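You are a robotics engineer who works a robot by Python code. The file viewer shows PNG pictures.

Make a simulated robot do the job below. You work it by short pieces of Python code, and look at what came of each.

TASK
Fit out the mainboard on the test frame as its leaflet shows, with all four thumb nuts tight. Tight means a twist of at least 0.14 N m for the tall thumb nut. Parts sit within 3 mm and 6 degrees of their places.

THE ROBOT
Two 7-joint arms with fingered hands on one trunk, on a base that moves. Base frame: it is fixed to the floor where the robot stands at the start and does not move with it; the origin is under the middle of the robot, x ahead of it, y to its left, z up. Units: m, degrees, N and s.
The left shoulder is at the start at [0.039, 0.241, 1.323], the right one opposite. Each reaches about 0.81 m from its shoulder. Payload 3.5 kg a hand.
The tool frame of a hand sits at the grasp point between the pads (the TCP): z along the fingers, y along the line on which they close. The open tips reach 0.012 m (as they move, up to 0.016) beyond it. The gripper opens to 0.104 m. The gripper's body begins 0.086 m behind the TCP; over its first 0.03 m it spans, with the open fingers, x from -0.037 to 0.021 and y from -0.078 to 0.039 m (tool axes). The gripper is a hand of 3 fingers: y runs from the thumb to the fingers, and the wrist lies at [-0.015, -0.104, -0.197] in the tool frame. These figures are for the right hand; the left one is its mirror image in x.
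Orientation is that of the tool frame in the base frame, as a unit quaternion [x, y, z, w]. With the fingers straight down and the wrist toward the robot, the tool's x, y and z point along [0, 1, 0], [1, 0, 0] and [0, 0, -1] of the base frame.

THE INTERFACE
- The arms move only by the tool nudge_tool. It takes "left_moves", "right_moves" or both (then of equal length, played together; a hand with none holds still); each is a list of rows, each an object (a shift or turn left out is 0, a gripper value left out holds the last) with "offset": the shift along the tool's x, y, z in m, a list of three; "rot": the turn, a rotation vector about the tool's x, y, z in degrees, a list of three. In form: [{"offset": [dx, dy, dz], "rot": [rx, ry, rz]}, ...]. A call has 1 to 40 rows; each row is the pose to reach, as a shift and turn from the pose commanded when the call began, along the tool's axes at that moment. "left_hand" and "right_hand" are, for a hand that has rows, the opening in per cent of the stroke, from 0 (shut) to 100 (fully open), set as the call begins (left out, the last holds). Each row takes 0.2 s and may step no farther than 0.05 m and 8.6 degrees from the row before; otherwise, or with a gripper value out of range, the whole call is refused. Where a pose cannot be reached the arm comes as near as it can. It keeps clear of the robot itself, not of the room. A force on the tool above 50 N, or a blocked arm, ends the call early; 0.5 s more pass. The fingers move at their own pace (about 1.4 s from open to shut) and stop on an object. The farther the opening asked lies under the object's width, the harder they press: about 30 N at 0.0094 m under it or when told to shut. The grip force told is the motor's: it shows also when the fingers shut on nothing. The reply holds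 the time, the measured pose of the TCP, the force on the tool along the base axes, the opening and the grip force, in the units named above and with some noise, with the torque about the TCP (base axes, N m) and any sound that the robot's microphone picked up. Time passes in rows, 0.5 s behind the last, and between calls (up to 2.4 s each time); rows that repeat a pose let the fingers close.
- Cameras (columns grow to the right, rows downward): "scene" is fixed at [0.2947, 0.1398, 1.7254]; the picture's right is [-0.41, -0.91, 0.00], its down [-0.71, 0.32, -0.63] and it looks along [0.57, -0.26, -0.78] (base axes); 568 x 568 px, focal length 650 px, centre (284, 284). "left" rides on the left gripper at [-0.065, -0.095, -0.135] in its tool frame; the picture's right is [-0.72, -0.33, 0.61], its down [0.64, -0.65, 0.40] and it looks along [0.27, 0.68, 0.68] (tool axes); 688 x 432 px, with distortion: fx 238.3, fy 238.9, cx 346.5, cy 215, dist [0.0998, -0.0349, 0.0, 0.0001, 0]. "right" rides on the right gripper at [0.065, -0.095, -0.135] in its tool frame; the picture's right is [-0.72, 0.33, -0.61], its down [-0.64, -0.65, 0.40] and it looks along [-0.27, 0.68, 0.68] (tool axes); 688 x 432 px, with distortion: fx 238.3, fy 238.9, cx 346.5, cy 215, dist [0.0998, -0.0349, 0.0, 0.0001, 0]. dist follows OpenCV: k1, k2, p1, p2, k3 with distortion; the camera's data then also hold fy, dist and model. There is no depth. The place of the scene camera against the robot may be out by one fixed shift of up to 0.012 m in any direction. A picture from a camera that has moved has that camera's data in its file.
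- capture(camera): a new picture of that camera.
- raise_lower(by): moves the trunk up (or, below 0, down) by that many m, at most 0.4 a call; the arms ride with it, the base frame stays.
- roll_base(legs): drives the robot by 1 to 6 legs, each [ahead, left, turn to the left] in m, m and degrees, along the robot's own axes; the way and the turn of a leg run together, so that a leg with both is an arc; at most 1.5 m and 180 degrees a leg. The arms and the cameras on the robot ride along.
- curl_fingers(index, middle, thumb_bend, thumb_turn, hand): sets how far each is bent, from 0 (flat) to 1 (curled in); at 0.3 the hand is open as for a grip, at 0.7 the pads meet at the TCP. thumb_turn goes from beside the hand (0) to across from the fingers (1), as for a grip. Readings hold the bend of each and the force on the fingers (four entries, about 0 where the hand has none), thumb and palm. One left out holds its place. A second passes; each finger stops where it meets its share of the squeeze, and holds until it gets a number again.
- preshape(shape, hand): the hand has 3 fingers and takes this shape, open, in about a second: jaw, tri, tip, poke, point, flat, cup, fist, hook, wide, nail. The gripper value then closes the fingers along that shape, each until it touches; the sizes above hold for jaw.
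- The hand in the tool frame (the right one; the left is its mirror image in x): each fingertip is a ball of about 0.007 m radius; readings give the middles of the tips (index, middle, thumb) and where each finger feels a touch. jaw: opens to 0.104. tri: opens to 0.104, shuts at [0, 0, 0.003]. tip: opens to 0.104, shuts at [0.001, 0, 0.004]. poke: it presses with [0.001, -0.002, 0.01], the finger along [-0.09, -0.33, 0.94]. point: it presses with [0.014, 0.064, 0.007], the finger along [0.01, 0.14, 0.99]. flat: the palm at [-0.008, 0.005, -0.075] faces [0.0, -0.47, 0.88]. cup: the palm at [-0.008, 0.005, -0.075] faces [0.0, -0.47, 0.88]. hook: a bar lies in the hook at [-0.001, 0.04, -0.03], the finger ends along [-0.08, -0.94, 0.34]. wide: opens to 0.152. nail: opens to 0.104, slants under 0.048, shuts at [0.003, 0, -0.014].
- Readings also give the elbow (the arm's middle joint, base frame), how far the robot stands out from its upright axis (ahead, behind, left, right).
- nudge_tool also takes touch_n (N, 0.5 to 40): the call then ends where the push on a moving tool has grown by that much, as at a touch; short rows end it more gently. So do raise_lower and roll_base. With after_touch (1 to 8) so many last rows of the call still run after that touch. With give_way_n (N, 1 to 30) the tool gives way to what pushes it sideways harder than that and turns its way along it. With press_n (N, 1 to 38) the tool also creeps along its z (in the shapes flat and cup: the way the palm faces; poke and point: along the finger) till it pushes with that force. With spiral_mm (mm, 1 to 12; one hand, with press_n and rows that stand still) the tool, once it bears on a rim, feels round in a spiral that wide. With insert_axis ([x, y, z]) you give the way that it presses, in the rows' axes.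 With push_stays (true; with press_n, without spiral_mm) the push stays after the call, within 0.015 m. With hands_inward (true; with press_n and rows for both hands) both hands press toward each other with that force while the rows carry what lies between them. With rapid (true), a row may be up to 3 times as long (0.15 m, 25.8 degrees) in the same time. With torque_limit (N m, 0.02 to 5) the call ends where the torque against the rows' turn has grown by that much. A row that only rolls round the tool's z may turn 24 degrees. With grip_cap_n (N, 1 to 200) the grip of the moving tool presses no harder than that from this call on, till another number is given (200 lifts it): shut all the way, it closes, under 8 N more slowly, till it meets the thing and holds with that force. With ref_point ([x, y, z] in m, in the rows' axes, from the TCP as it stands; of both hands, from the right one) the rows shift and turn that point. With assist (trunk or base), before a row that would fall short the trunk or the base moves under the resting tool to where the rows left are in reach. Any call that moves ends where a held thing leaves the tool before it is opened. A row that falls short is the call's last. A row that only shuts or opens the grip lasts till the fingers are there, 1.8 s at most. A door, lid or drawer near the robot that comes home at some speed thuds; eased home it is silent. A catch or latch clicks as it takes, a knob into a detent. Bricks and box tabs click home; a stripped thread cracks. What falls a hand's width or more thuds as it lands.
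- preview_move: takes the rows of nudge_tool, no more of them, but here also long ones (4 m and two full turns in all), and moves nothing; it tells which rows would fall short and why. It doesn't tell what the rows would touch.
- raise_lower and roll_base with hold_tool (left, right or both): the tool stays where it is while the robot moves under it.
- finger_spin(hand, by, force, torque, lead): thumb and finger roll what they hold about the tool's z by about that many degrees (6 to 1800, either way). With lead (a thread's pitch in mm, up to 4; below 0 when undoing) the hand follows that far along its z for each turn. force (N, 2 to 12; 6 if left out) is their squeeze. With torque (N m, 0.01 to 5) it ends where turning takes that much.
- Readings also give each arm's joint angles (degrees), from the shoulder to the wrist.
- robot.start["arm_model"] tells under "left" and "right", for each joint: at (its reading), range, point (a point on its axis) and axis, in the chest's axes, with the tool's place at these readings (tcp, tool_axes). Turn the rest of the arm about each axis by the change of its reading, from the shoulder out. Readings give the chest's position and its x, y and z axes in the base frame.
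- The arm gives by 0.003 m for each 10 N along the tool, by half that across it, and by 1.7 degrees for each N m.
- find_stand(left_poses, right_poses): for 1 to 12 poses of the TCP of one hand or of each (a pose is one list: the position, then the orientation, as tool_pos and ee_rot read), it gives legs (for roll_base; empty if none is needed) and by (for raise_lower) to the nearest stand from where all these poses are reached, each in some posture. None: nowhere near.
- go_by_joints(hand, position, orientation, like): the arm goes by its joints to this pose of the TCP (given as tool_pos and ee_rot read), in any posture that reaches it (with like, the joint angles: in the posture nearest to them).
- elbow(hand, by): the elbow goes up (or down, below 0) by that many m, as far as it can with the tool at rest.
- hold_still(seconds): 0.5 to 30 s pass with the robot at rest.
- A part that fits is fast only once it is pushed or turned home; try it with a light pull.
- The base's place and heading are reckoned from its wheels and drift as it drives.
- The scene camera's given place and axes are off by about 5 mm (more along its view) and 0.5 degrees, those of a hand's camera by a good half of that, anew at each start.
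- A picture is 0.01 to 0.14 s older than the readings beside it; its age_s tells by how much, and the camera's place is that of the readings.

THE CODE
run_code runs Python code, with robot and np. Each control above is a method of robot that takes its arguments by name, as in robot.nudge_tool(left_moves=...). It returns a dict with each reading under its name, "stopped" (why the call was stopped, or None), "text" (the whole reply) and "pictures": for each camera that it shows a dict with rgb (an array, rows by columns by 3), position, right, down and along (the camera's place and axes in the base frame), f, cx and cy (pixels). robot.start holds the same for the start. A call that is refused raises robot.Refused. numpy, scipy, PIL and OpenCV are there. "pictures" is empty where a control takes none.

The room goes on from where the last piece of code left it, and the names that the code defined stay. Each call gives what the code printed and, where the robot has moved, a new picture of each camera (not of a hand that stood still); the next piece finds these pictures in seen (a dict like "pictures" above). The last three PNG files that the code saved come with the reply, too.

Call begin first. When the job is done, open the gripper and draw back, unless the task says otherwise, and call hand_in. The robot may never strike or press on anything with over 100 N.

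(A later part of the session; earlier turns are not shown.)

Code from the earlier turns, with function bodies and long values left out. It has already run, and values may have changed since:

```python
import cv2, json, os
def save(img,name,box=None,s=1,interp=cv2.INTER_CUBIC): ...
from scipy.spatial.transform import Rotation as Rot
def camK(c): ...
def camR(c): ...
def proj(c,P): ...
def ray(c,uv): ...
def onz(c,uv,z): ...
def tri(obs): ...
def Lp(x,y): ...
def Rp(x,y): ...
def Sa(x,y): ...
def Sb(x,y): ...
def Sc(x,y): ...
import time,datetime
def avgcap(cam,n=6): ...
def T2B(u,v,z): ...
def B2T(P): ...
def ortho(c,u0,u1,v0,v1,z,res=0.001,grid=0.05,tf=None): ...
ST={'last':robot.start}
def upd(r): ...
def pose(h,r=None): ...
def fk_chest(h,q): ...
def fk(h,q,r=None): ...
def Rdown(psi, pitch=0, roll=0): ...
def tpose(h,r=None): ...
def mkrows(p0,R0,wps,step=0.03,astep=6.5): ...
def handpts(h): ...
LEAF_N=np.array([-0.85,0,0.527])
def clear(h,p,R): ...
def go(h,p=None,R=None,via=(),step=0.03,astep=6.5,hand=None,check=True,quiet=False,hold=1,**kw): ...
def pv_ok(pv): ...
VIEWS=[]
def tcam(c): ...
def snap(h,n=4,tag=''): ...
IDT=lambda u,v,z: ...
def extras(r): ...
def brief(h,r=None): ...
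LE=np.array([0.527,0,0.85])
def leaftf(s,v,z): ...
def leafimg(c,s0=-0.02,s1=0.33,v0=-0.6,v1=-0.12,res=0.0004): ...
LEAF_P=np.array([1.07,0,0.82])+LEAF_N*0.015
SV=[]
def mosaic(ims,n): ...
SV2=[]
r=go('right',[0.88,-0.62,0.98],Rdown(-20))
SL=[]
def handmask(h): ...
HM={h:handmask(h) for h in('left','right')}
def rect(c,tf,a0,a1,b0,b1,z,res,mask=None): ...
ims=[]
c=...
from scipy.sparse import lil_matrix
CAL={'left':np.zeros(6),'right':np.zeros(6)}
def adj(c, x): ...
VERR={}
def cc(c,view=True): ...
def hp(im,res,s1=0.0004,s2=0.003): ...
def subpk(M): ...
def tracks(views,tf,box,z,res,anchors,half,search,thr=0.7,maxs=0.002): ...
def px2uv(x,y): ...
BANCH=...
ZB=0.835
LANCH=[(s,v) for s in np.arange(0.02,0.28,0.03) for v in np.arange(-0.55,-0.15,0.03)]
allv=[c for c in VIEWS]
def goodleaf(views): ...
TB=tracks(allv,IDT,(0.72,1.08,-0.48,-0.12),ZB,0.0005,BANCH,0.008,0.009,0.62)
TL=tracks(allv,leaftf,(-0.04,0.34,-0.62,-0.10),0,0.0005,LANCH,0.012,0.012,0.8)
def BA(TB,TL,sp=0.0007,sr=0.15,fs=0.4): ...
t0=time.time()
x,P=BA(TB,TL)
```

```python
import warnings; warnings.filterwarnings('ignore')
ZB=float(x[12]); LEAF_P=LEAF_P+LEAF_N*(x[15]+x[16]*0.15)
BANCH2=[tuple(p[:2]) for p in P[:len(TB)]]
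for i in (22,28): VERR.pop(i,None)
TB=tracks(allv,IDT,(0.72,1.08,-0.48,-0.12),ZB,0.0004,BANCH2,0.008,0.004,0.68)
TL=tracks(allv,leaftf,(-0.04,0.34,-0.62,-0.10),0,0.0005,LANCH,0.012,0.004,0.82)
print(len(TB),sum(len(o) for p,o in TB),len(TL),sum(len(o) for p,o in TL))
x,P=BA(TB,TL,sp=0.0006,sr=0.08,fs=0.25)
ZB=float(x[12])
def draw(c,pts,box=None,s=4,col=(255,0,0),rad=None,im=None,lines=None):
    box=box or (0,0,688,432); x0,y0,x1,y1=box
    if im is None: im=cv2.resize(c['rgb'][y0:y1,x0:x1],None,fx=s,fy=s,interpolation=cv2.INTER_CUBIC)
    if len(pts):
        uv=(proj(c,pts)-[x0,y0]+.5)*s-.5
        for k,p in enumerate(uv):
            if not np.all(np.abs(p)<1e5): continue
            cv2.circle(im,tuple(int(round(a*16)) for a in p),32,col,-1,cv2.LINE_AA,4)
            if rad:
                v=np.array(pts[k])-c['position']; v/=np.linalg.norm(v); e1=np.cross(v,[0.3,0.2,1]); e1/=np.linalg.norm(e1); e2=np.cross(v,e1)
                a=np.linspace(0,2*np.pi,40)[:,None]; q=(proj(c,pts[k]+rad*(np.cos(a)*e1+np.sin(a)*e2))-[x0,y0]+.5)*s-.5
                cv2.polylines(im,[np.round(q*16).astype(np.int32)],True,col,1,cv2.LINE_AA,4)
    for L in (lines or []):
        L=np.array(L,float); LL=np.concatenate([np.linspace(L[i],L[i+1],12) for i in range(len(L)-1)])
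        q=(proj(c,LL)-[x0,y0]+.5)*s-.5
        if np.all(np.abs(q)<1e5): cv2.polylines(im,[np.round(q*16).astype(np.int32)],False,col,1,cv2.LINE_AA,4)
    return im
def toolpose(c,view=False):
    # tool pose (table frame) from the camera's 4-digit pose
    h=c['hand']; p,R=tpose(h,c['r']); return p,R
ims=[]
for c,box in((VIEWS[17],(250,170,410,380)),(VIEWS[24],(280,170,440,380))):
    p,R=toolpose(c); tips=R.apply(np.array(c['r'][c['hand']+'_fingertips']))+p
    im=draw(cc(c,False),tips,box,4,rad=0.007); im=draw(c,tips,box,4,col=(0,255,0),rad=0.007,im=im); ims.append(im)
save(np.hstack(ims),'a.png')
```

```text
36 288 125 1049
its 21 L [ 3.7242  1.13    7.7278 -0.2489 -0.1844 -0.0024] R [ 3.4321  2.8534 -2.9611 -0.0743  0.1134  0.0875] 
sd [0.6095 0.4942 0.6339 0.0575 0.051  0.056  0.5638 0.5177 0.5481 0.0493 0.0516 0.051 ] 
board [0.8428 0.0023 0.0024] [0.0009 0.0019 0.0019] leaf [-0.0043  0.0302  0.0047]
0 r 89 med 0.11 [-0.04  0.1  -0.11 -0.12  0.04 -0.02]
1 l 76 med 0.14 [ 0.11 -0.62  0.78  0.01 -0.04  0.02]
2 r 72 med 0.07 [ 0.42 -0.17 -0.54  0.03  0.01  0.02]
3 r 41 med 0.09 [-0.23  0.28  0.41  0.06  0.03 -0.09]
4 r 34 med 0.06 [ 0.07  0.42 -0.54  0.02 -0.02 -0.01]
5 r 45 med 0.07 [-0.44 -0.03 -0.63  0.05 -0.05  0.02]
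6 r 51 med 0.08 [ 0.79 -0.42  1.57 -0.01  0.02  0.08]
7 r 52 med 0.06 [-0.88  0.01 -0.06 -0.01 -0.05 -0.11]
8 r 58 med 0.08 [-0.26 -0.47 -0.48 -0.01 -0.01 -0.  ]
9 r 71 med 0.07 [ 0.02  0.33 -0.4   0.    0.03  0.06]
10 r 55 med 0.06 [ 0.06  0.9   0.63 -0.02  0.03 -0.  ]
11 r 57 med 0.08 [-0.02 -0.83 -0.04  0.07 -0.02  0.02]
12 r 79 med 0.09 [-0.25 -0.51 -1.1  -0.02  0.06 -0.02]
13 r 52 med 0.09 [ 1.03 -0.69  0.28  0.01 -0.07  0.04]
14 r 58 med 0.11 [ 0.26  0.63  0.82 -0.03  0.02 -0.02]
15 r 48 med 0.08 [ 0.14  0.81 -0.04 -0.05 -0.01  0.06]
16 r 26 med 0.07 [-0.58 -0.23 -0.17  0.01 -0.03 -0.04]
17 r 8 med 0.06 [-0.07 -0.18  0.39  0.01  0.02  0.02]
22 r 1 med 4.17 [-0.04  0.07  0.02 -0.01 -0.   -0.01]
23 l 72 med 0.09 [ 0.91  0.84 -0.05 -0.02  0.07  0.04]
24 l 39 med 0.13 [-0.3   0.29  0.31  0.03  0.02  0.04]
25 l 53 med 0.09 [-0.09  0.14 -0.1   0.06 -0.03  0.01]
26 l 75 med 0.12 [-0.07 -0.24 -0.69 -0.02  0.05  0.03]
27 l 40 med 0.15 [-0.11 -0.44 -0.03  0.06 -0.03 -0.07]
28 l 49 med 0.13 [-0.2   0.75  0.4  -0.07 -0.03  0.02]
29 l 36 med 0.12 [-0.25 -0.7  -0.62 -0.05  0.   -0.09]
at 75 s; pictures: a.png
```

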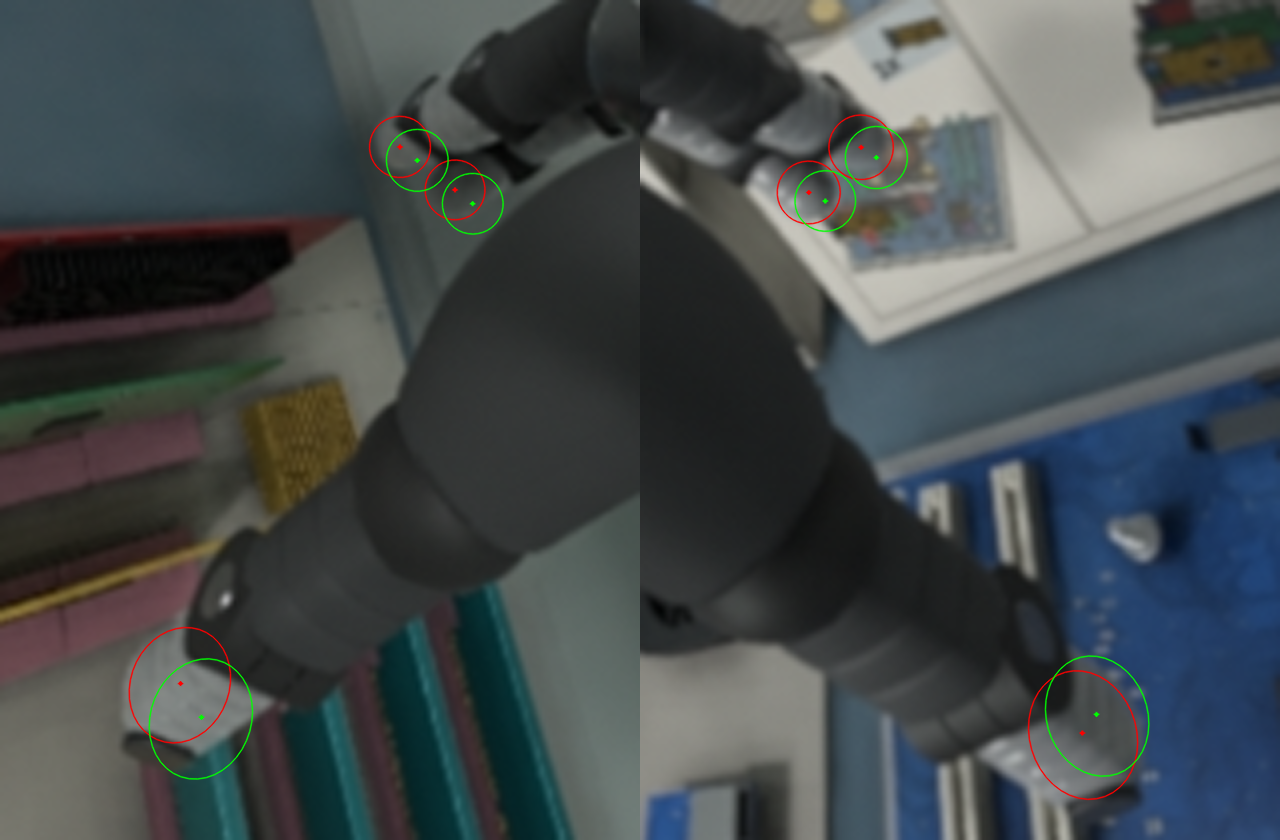

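```python
VERR.pop(22,None)
def fuse(views,box,z,res,pw=4,tf=IDT,lw=1.5):
    acc=0;W=0
    for c in views:
        im,m,s=rect(cc(c),tf,*box,z,res)
        dt=cv2.distanceTransform(np.pad(m,1,constant_values=True).astype(np.uint8),cv2.DIST_L2,3)[1:-1,1:-1]
        w=np.nan_to_num((0.001/(s*(lw if c['hand']=='left' else 1)))**pw)*np.clip(dt*res/0.01,0,1)**2*m
        acc=acc+im*w[...,None]; W=W+w
    return np.clip(acc/(W[...,None]+1e-12),0,255).astype(np.uint8)
def gridon(im,box,res,g=0.01,alpha=0.3):
    u0,u1,v0,v1=box; ov=im.copy()
    us=np.arange(np.ceil(u0/g)*g,u1,g); vs=np.arange(np.ceil(v0/g)*g,v1,g)
    for u in us: y=int(round((u1-u)/res)); cv2.line(ov,(0,y),(im.shape[1],y),(255,255,0),1)
    for v in vs: x=int(round((v1-v)/res)); cv2.line(ov,(x,0),(x,im.shape[0]),(255,255,0),1)
    im=cv2.addWeighted(ov,alpha,im,1-alpha,0)
    for u in us: y=int(round((u1-u)/res)); cv2.putText(im,'%d'%round(u*1000),(2,y-2),0,0.36,(255,255,0),1,cv2.LINE_AA)
    for v in vs: x=int(round((v1-v)/res)); cv2.putText(im,'%d'%round(-v*1000),(x+2,11),0,0.36,(255,255,0),1,cv2.LINE_AA)
    return im
def gam(im,g=0.7): return (255*(im/255.)**g).astype(np.uint8)
BV=[VIEWS[i] for i in (9,10,11,12,13,14,23,24,25,26,27,28,29)]
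BOX=(0.74,1.02,-0.43,-0.13)
BM=fuse(BV,BOX,ZB,0.00025)
save(gridon(gam(BM),BOX,0.00025,0.02),'a.png')
```

```text
at 75 s; pictures: a.png
```

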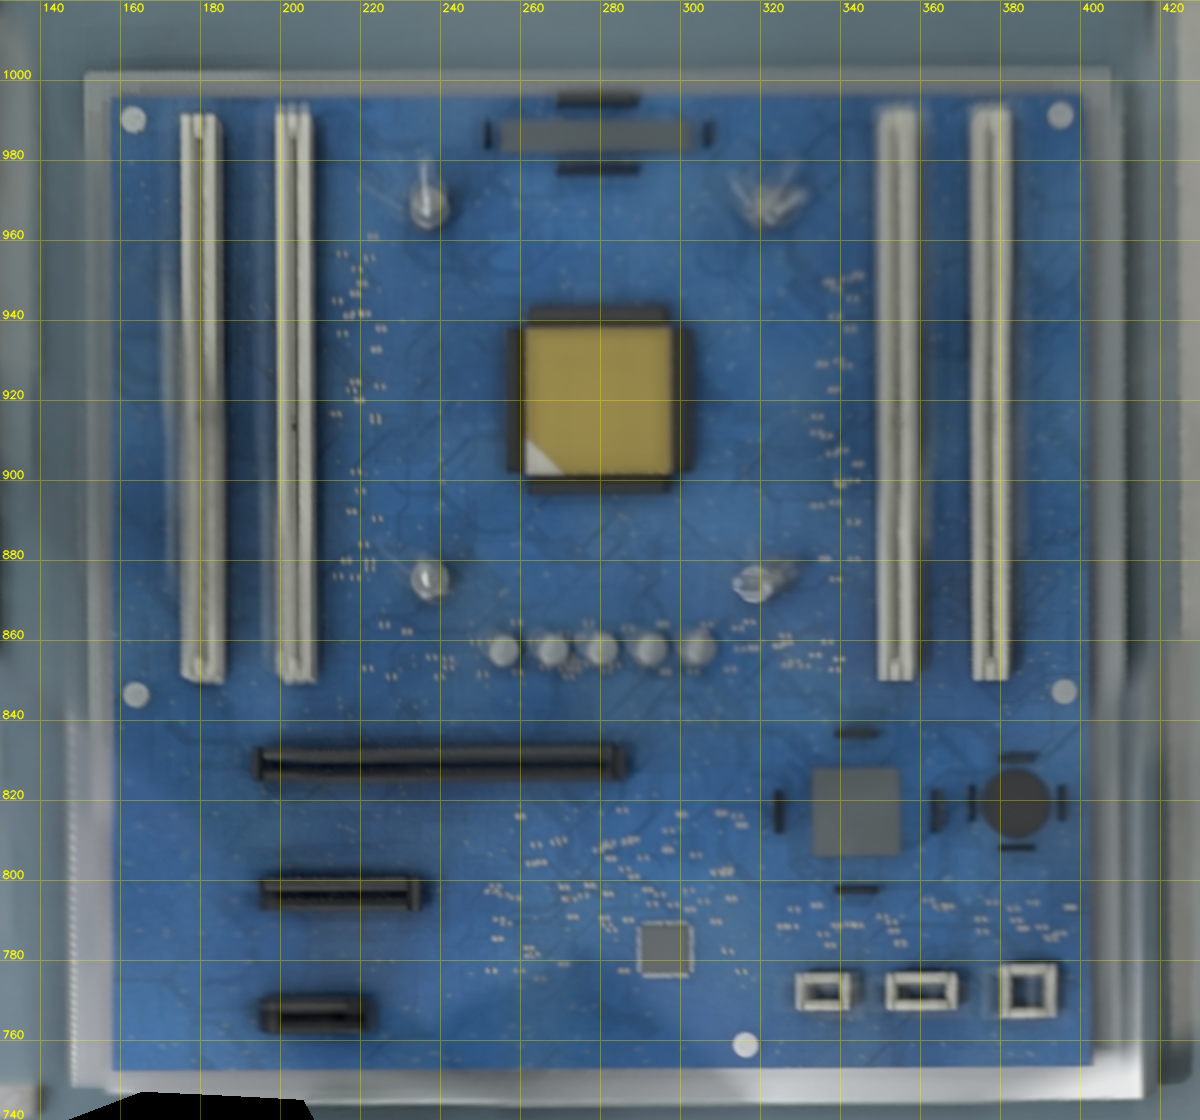

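```python
def sweep(views,u,v,half,zs,res=0.0004,maxs=0.0016,show=True):
    out=[]
    for z in zs:
        G=[]
        for c in views:
            im,m,s=rect(cc(c),IDT,u-half,u+half,v-half,v+half,z,res)
            if m.all() and np.median(s)<maxs:
                g=hp(im,res); g=g-g.mean(); G.append(g.ravel()/np.linalg.norm(g))
        if len(G)>=2:
            G=np.array(G); n=len(G); out.append((((G@G.T).sum()-n)/(n*n-n),z,n))
    if not out: return None
    b=max(out); return np.round(b,4)
TV=[VIEWS[i] for i in (12,14,15,16,17,18,19,20,21,22,29)]
TBOX=(0.70,1.12,-0.86,-0.41)
ims=[]
for i in (14,15,19,20,22,29):
    im,m,s=rect(cc(VIEWS[i]),IDT,*TBOX,0.826,0.0009); im[~m]=0; ims.append(gridon(gam(im),TBOX,0.0009,0.05))
save(mosaic(ims,3),'a.png')
```

```text
at 75 s; pictures: a.png
```

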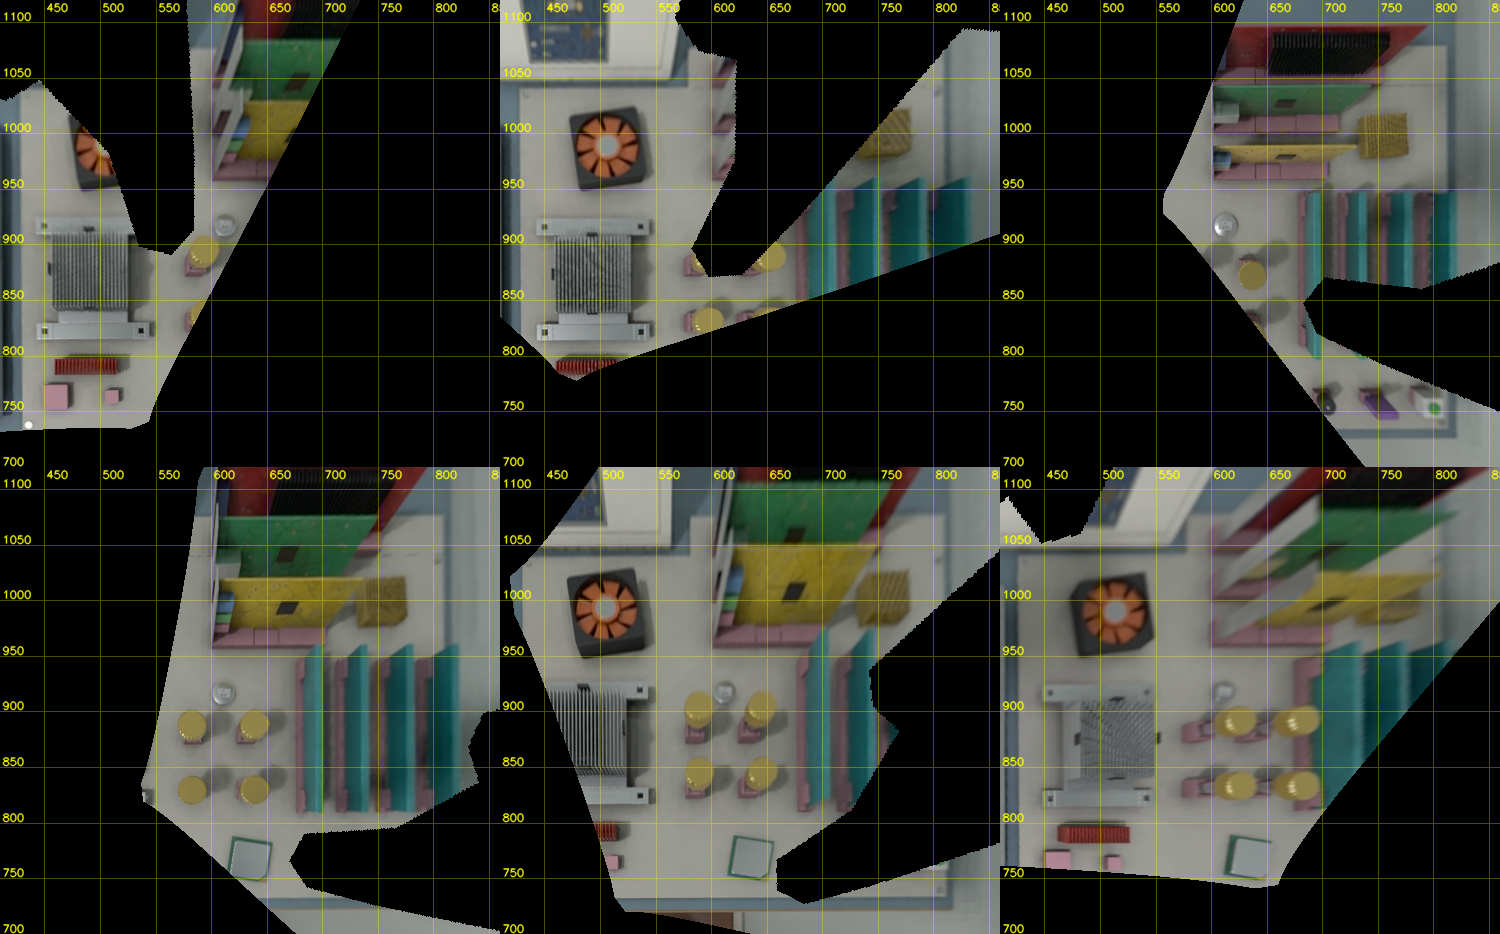

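```python
AV=[c for c in VIEWS if c['tag']!='leaf']
zs=np.arange(0.81,0.90,0.002)
def sw2(u,v,half,z0=0.81,z1=0.90,views=None):
    b=sweep(views or AV,u,v,half,np.arange(z0,z1,0.002))
    if b is None: return None
    return sweep(views or AV,u,v,half,np.arange(b[1]-0.002,b[1]+0.0021,0.0004))
for nm,(u,v,hf) in {'trayscrew':(0.737,-0.435,0.005),'trayscrew2':(1.036,-0.433,0.005),'bat':(0.917,-0.612,0.012),'cpu':(0.768,-0.635,0.02),'fan':(0.985,-0.502,0.02),'nutNL':(0.827,-0.582,0.014),'nutFL':(0.878,-0.582,0.014),'nutNR':(0.827,-0.633,0.014),'nutFR':(0.878,-0.633,0.014),'holeNL':(0.822,-0.450,0.006),'holeFR':(0.916,-0.535,0.006),'vrm':(0.791,-0.487,0.008),'chip':(0.995,-0.75,0.017),'pink':(0.763,-0.460,0.014),'cpusock':(0.905,-0.265,0.004),'ramslot':(0.853,-0.354,0.005),'btnsock':(0.772,-0.387,0.008),'caps':(0.857,-0.28,0.008),'chippad':(0.817,-0.344,0.013)}.items():
    print(nm,sw2(u,v,hf))
# wall corner line
for i in (16,17,18,22):
    pass
ims=[gam(VIEWS[i]['rgb']) for i in (17,18,22,29)]
save(mosaic(ims,2),'a.png')
```

```text
trayscrew [0.9426 0.8228 2.    ]
trayscrew2 [0.6861 0.8296 3.    ]
bat [0.399 0.826 6.   ]
cpu [0.8191 0.8248 2.    ]
fan [0.8074 0.8332 3.    ]
nutNL [0.4241 0.82   5.    ]
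nutFL [0.48   0.8272 4.    ]
nutNR [0.3434 0.87   3.    ]
nutFR [0.3314 0.8296 4.    ]
holeNL [0.9003 0.8328 4.    ]
holeFR [0.7678 0.8336 3.    ]
vrm [0.3507 0.8428 4.    ]
chip [0.4315 0.8864 2.    ]
pink [0.695  0.8296 3.    ]
cpusock [ 0.8885  0.8436 14.    ]
ramslot [ 0.8179  0.8492 11.    ]
btnsock [0.89   0.8492 5.    ]
caps [0.8168 0.8496 9.    ]
chippad [0.8843 0.844  8.    ]
at 75 s; pictures: a.png
```

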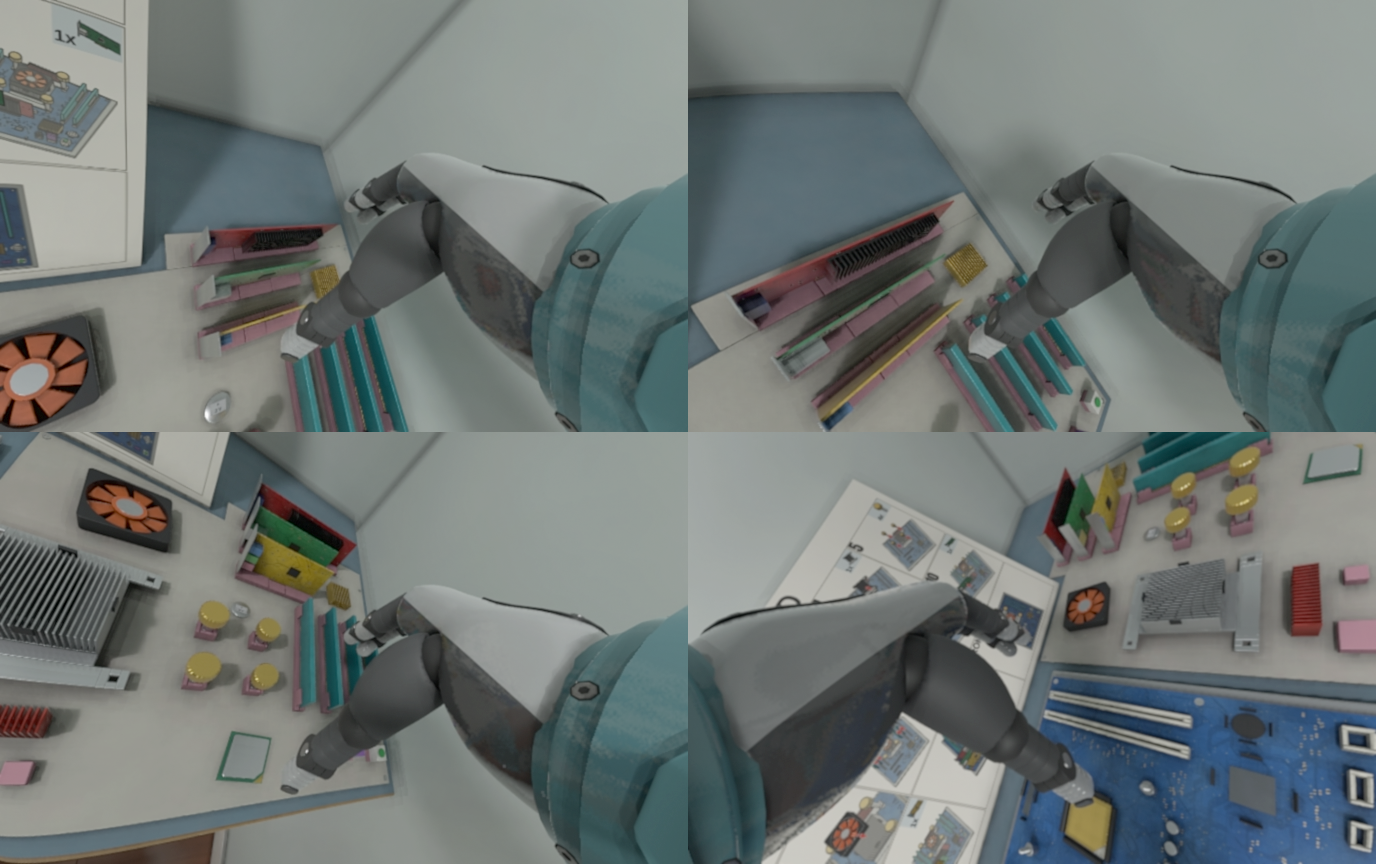

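```python
A=[];b=[]
for i,uv in [(17,(400,73)),(17,(450,22)),(18,(241,10)),(18,(226,55)),(22,(400,48)),(22,(432,11)),(29,(297,23))]:
    c=cc(VIEWS[i]); d=ray(c,uv)[0]; n=np.array([-d[1],d[0]]); n/=np.linalg.norm(n); A.append(n); b.append(n@c['position'][:2]); print(i,c['position'],np.degrees(np.arctan2(d[1],d[0])))
s=np.linalg.lstsq(np.array(A),np.array(b),rcond=None)[0]; print('corner',s,np.array(A)@s-b)
print('table corner',tri([(cc(VIEWS[17]),np.array([321,146])),(cc(VIEWS[18]),np.array([211,92])),(cc(VIEWS[22]),np.array([356,94])),(cc(VIEWS[29]),np.array([337,73]))]))
print(onz(cc(VIEWS[22]),(392,363),0.82))
BX=(0.72,0.97,-0.83,-0.55)
ims=[]
for i in (19,20,22,17):
    im,m,s=rect(cc(VIEWS[i]),IDT,*BX,0.855,0.0004); im[~m]=0; ims.append(gridon(gam(im),BX,0.0004,0.02))
save(mosaic(ims,2),'a.png')
```

```text
17 [ 0.9748 -0.5472  1.1096] -47.87424983065135
17 [ 0.9748 -0.5472  1.1096] -48.21286711408071
18 [ 1.0031 -0.6076  1.0999] -42.764265635193524
18 [ 1.0031 -0.6076  1.0999] -42.55524931020959
22 [ 0.7472 -0.5575  1.0651] -29.791268612981273
22 [ 0.7472 -0.5575  1.0651] -29.854132118270666
29 [ 0.8117 -0.3404  1.0776] -48.29678421984303
corner [ 1.2528 -0.8453] [ 0.0062  0.0086 -0.005  -0.0063  0.0013  0.002  -0.0066]
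table corner (array([ 1.2481, -0.8314,  0.8147]), [array([1.3, 0.7]), array([2.7, 0.7]), array([-0.4, -1.8]), array([0.2, 2. ])])
[[ 0.7205 -0.82    0.82  ]]
at 75 s; pictures: a.png
```

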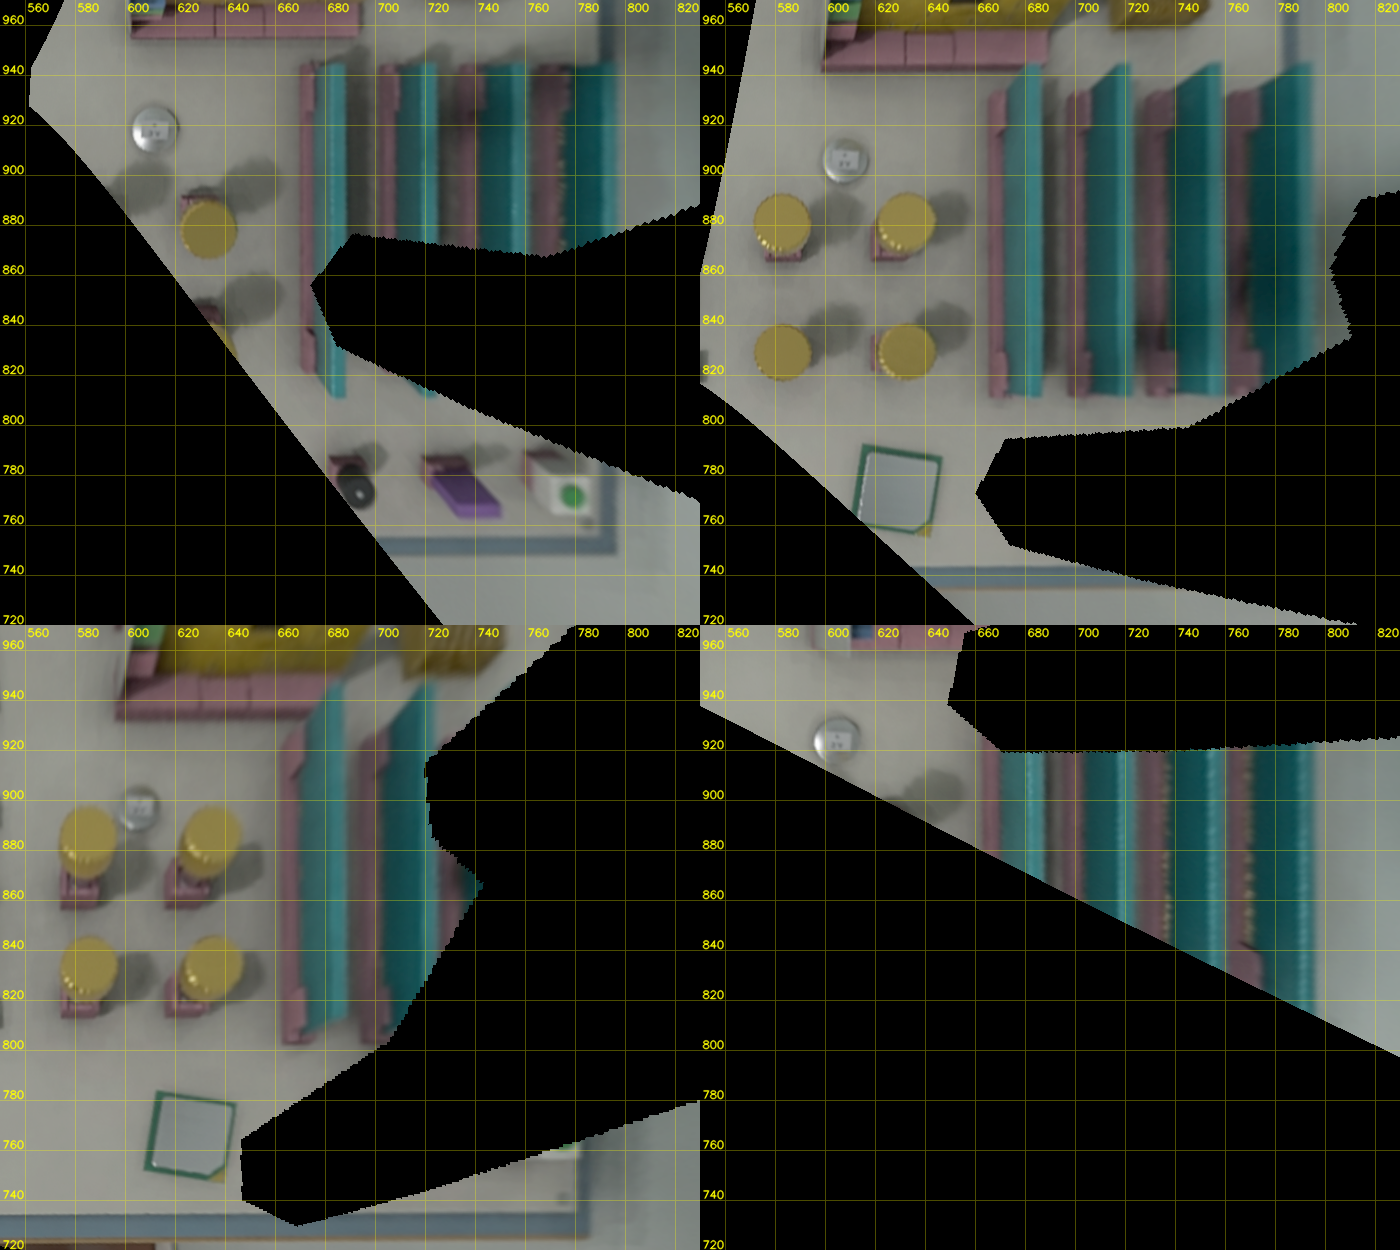

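```python
WALL=-0.843
def camtool(h):
    s=1 if h=='right' else -1
    c0=robot.start['pictures'][h]; p,R=pose(h,robot.start)
    d=adj(c0,CAL[h]); 
    return R.inv().apply(d['position']-p), camR(d)@R.as_matrix()
CT={h:camtool(h) for h in('left','right')}
def fakecam(h,p,R):
    c=dict(robot.start['pictures'][h]); t,M=CT[h]
    c['position']=np.array(p)+R.apply(t); c['right'],c['down'],c['along']=M@R.as_matrix().T; return c
def lookpose(h,T,az,el,dist,px=None):
    # camera looks at T along heading az, el below horizontal; T appears at pixel px
    px=px or ((470,130) if h=='left' else (223,130))
    d=np.array([np.cos(np.radians(el))*np.cos(np.radians(az)),np.cos(np.radians(el))*np.sin(np.radians(az)),-np.sin(np.radians(el))])
    R0=Rdown(0); v=ray(fakecam(h,[0,0,0],R0),px)[0]
    R1=Rot.from_euler('z',az-np.degrees(np.arctan2(v[1],v[0])),degrees=True); v=R1.apply(v)
    ax=np.cross(v,d); n=np.linalg.norm(ax); R2=Rot.from_rotvec(ax/max(n,1e-9)*np.arctan2(n,v@d))
    R=R2*R1*R0
    return np.array(T)-d*dist-R.apply(CT[h][0]),R
go('left',[0.90,-0.2,1.0],Rdown(-30),quiet=True)
go('right',[0.90,-0.50,1.04],Rdown(0))
p,R=lookpose('left',[0.90,-0.50,1.05],-85,8,0.24,(470,110)); print(p,R.as_matrix(),clear('left',p,R))
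go('left',p,R)
ims=[]
def sethand(h,pc,n=5,**kw):
    return upd(robot.nudge_tool(**{h+'_moves':[{'offset':[0,0,0]}]*n,h+'_hand':pc},**kw))
SH=[]
for shape,pcs in (('jaw',(40,15)),('tip',(40,15)),('nail',(45,28,10))):
    r=upd(robot.preshape(shape=shape,hand='right'))
    for pc in pcs:
        r=sethand('right',pc,7); print(shape,pc,r['right_opening'],r['right_fingertips'],r['right_bend'])
        c=snap('left',3,'shape'); SH.append(c)
uv=proj(cc(SH[0],False),[0.90,-0.50,1.07])[0]; print(uv)
bx=(int(uv[0])-90,max(0,int(uv[1])-90),int(uv[0])+90,max(0,int(uv[1])-90)+180)
save(mosaic([draw(cc(c,False),[],bx,2) for c in SH],4),'a.png')
```

```text
r p=[ 0.8972 -0.4991  1.0436] psi=-0.1 zax=[-0.001  0.002 -1.   ] F=[ 0.1  0.5 -0.5] T=[ 0.01 -0.07 -0.01] open=0.1035 gf=0.1 elb=[ 0.6  -0.68  1.13] q=[37, 36, -33, 113, 28, -89, 39] stop=None
[ 0.9867 -0.3748  1.011 ] [[ 0.8814  0.4698  0.0498]
 [ 0.4115 -0.7115 -0.5696]
 [-0.2321  0.5225 -0.8204]] {'leaf': 0.107, 'wall': 0.399, 'low': 0.959}
l p=[ 0.9858 -0.3743  1.0117] psi=-56.2 zax=[ 0.051 -0.567 -0.822] F=[ 0.2 -0.2  0.1] T=[-0.01  0.    0.  ] open=0.1035 gf=0.0 elb=[ 0.69 -0.06  1.16] q=[55, -1, -41, 41, 95, -44, -58] stop=None
jaw 40 0.0411 [[0.0055, 0.0269, 0.0044], [-0.0099, 0.028, 0.0038], [0.0, -0.0283, 0.003]] [0.54, 0.54, 0.54, 1.0]
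jaw 15 0.015 [[0.0055, 0.0144, 0.0037], [-0.0121, 0.0139, 0.0036], [-0.0002, -0.016, 0.0036]] [0.64, 0.64, 0.64, 1.0]
tip 40 0.0428 [[0.0, 0.0275, 0.0041], [-0.0092, -0.005, -0.0472], [0.0002, -0.0293, 0.0035]] [0.54, 0.93, 0.53, 1.0]
tip 15 0.0159 [[0.0002, 0.015, 0.004], [-0.0087, -0.003, -0.0473], [-0.0002, -0.0153, 0.0033]] [0.64, 0.93, 0.64, 1.0]
nail 45 0.0465 [[0.001, 0.0312, -0.0136], [-0.0087, -0.003, -0.0473], [0.0005, -0.0315, -0.0144]] [0.61, 0.93, 0.39, 1.0]
nail 28 0.0302 [[0.0022, 0.0207, -0.0133], [-0.0087, -0.003, -0.0473], [0.0017, -0.0231, -0.0163]] [0.71, 0.93, 0.5, 1.0]
nail 10 0.0101 [[0.0028, 0.0116, -0.0141], [-0.0095, -0.0032, -0.0477], [0.0039, -0.0125, -0.0152]] [0.74, 0.93, 0.5, 1.0]
[463.261   82.9811]
at 104 s; pictures: scene, right, left, a.png
```

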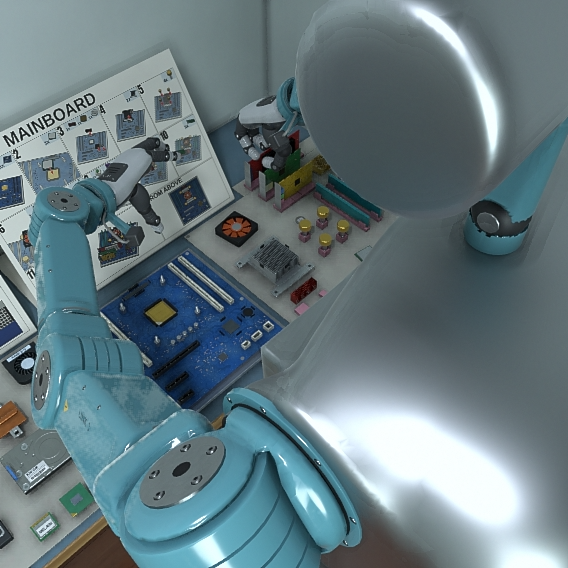

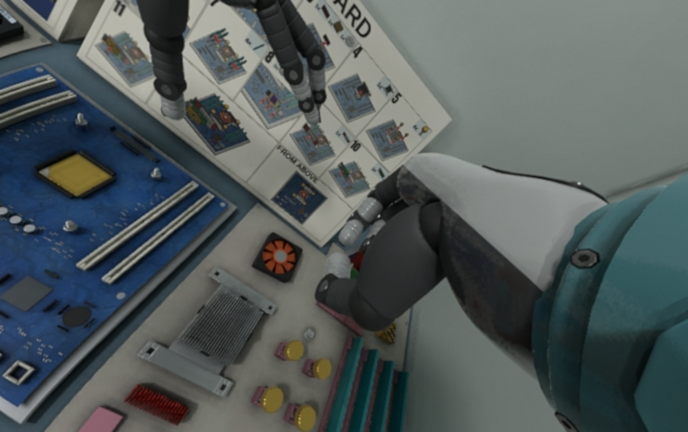

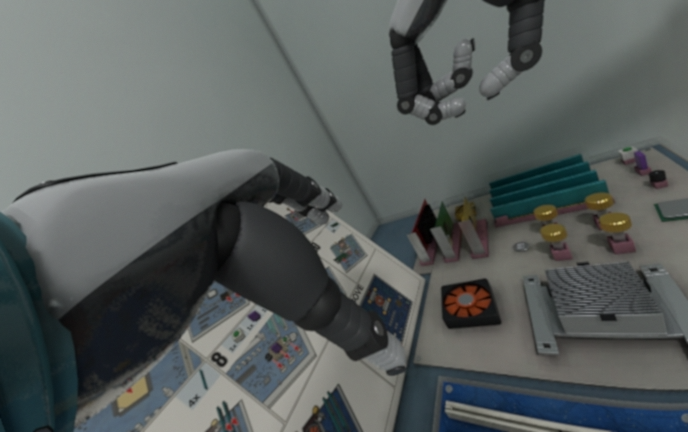

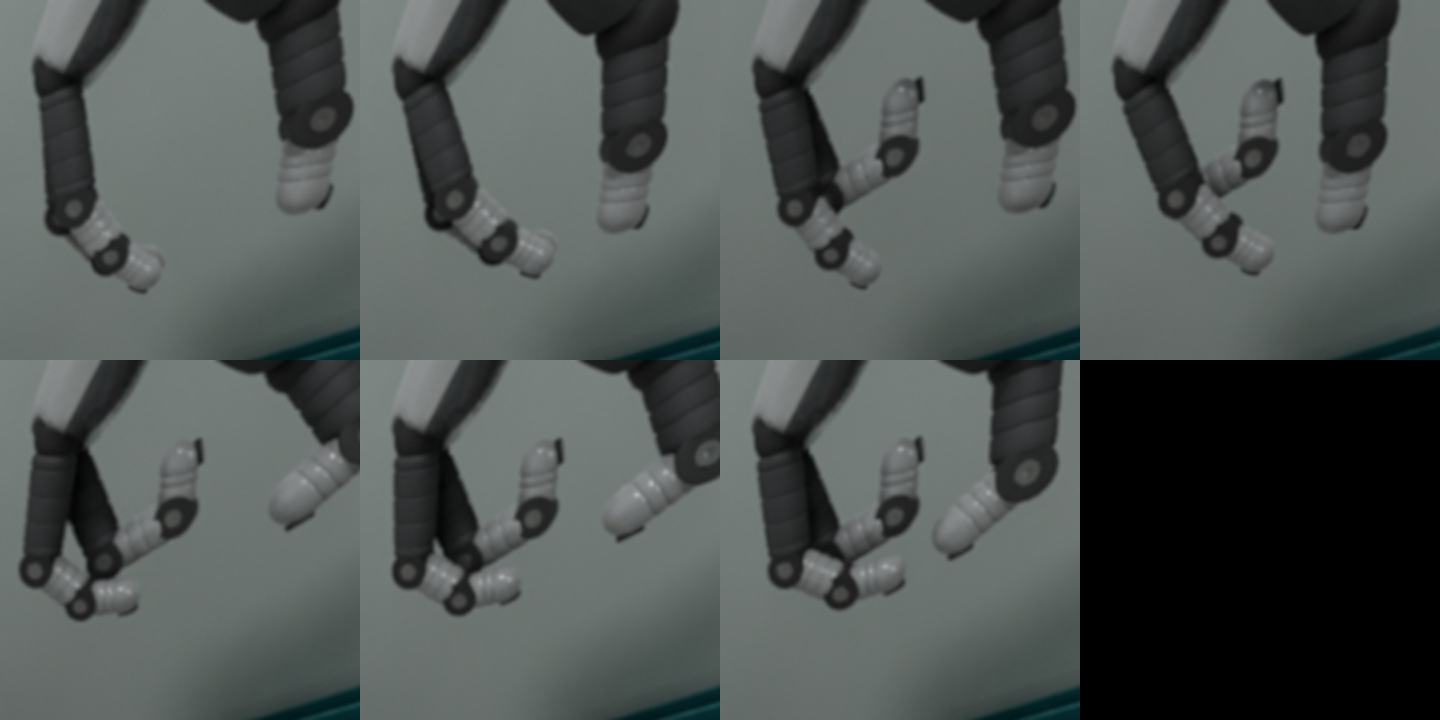

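```python
def sideview(c,h='right',box=(-0.10,0.03,-0.075,0.075),res=0.0004,x=0.0,g=0.01,view=False):
    p,R=tpose(h,c['r'])
    tf=lambda a,b,z: R.apply(np.stack([z+0*a,b,-a],-1).reshape(-1,3)).reshape(a.shape+(3,))+p
    z0,z1,y0,y1=box
    im,m,s=rect(cc(c,view),tf,-z1,-z0,y0,y1,x,res)
    im=gridon(gam(im),(-z1,-z0,y0,y1),res,g,0.2)
    for t in c['r'][h+'_fingertips']:
        cv2.circle(im,(int((y1-t[1])/res),int((t[2]-z0)/res)),int(0.007/res),(255,0,0),1,cv2.LINE_AA)
    return im
save(mosaic([sideview(c,res=0.00042) for c in SH],4),'a.png')
save(mosaic([sideview(c,box=(-0.05,0.015,-0.06,0.07),res=0.0002) for c in (SH[0],SH[1],SH[4],SH[5])],2),'b.png')
```

```text
at 104 s; pictures: a.png, b.png
```

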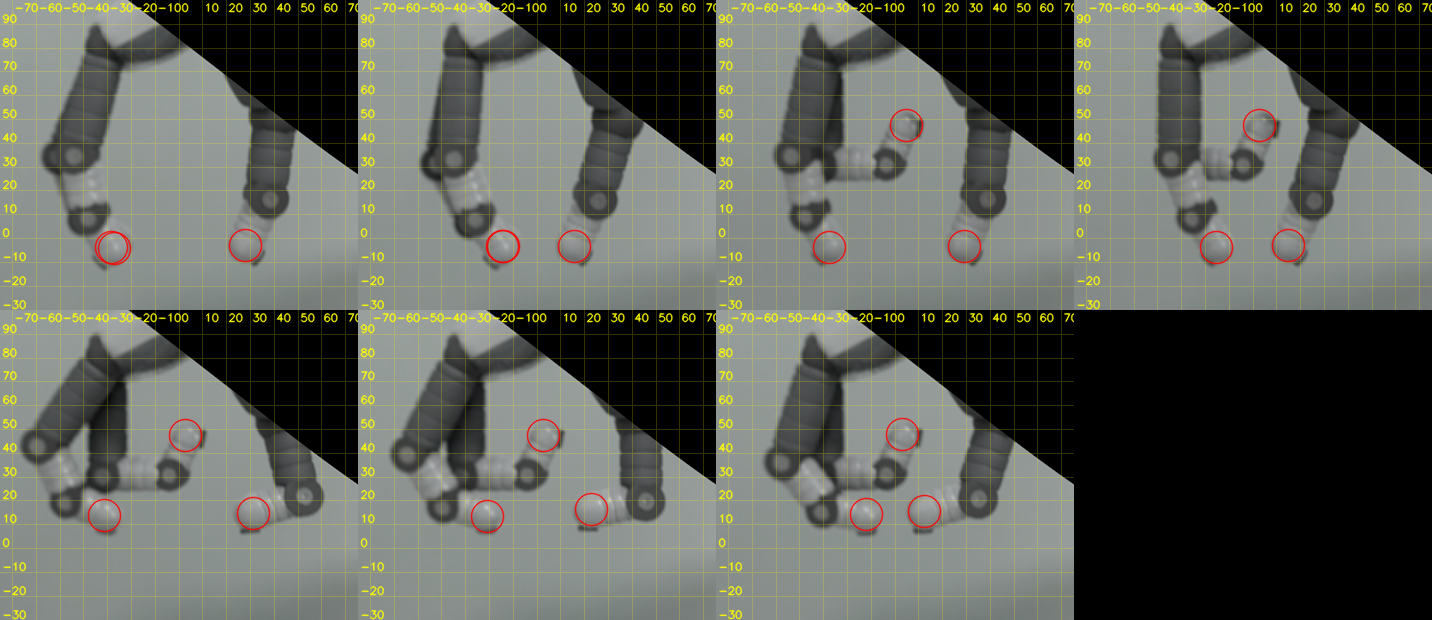

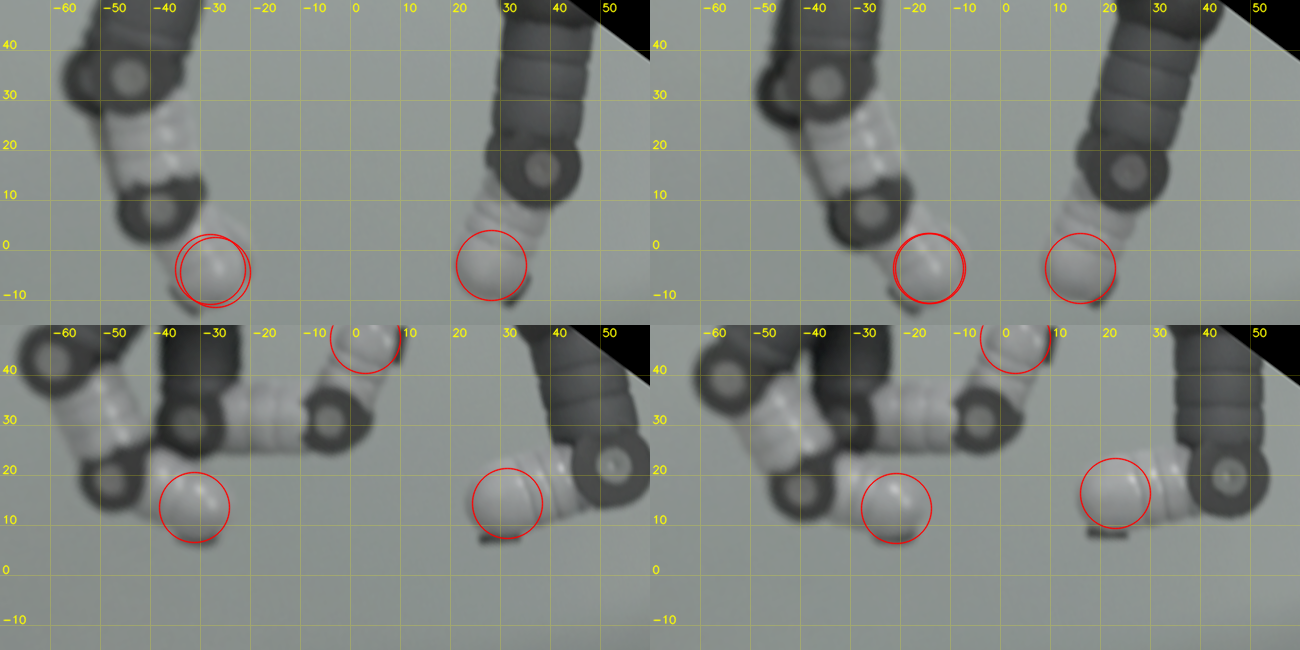

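```python
def crops(ids,u,v,hu,hv,z,res,g=0.01,gm=0.6,n=3,view=True,lines=None):
    ims=[]
    bx=(u-hu,u+hu,v-hv,v+hv)
    for i in ids:
        c=VIEWS[i] if isinstance(i,int) else i
        d=cc(c,view); im,m,s=rect(d,IDT,*bx,z,res); im=gam(im,gm); 
        im=gridon(im,bx,res,g,0.22) if g else im
        for L in (lines or []):
            L=np.array(L,float); 
            if L.shape[1]==3: L=d['position']+(L-d['position'])*((z-d['position'][2])/(L[:,2:]-d['position'][2]))
            q=np.stack([(bx[3]-L[:,1])/res,(bx[1]-L[:,0])/res],1)
            cv2.polylines(im,[np.round(q*16).astype(np.int32)],False,(255,0,0),1,cv2.LINE_AA,4)
        e=(d['position'][:2]-[u,v])/(d['position'][2]-z)
        cv2.putText(im,'%d k=(%.2f,%.2f)'%(c['id'],e[0],e[1]),(30,im.shape[0]-6),0,0.45,(0,255,255),1,cv2.LINE_AA); ims.append(im)
    return mosaic(ims,n)
save(crops([9,10,11,12,13,25],0.92,-0.28,0.03,0.03,0.8436,0.000125),'a.png')
save(crops([20,21,22,29],0.768,-0.635,0.03,0.03,0.8235,0.000125,n=2),'b.png')
```

```text
at 104 s; pictures: a.png, b.png
```

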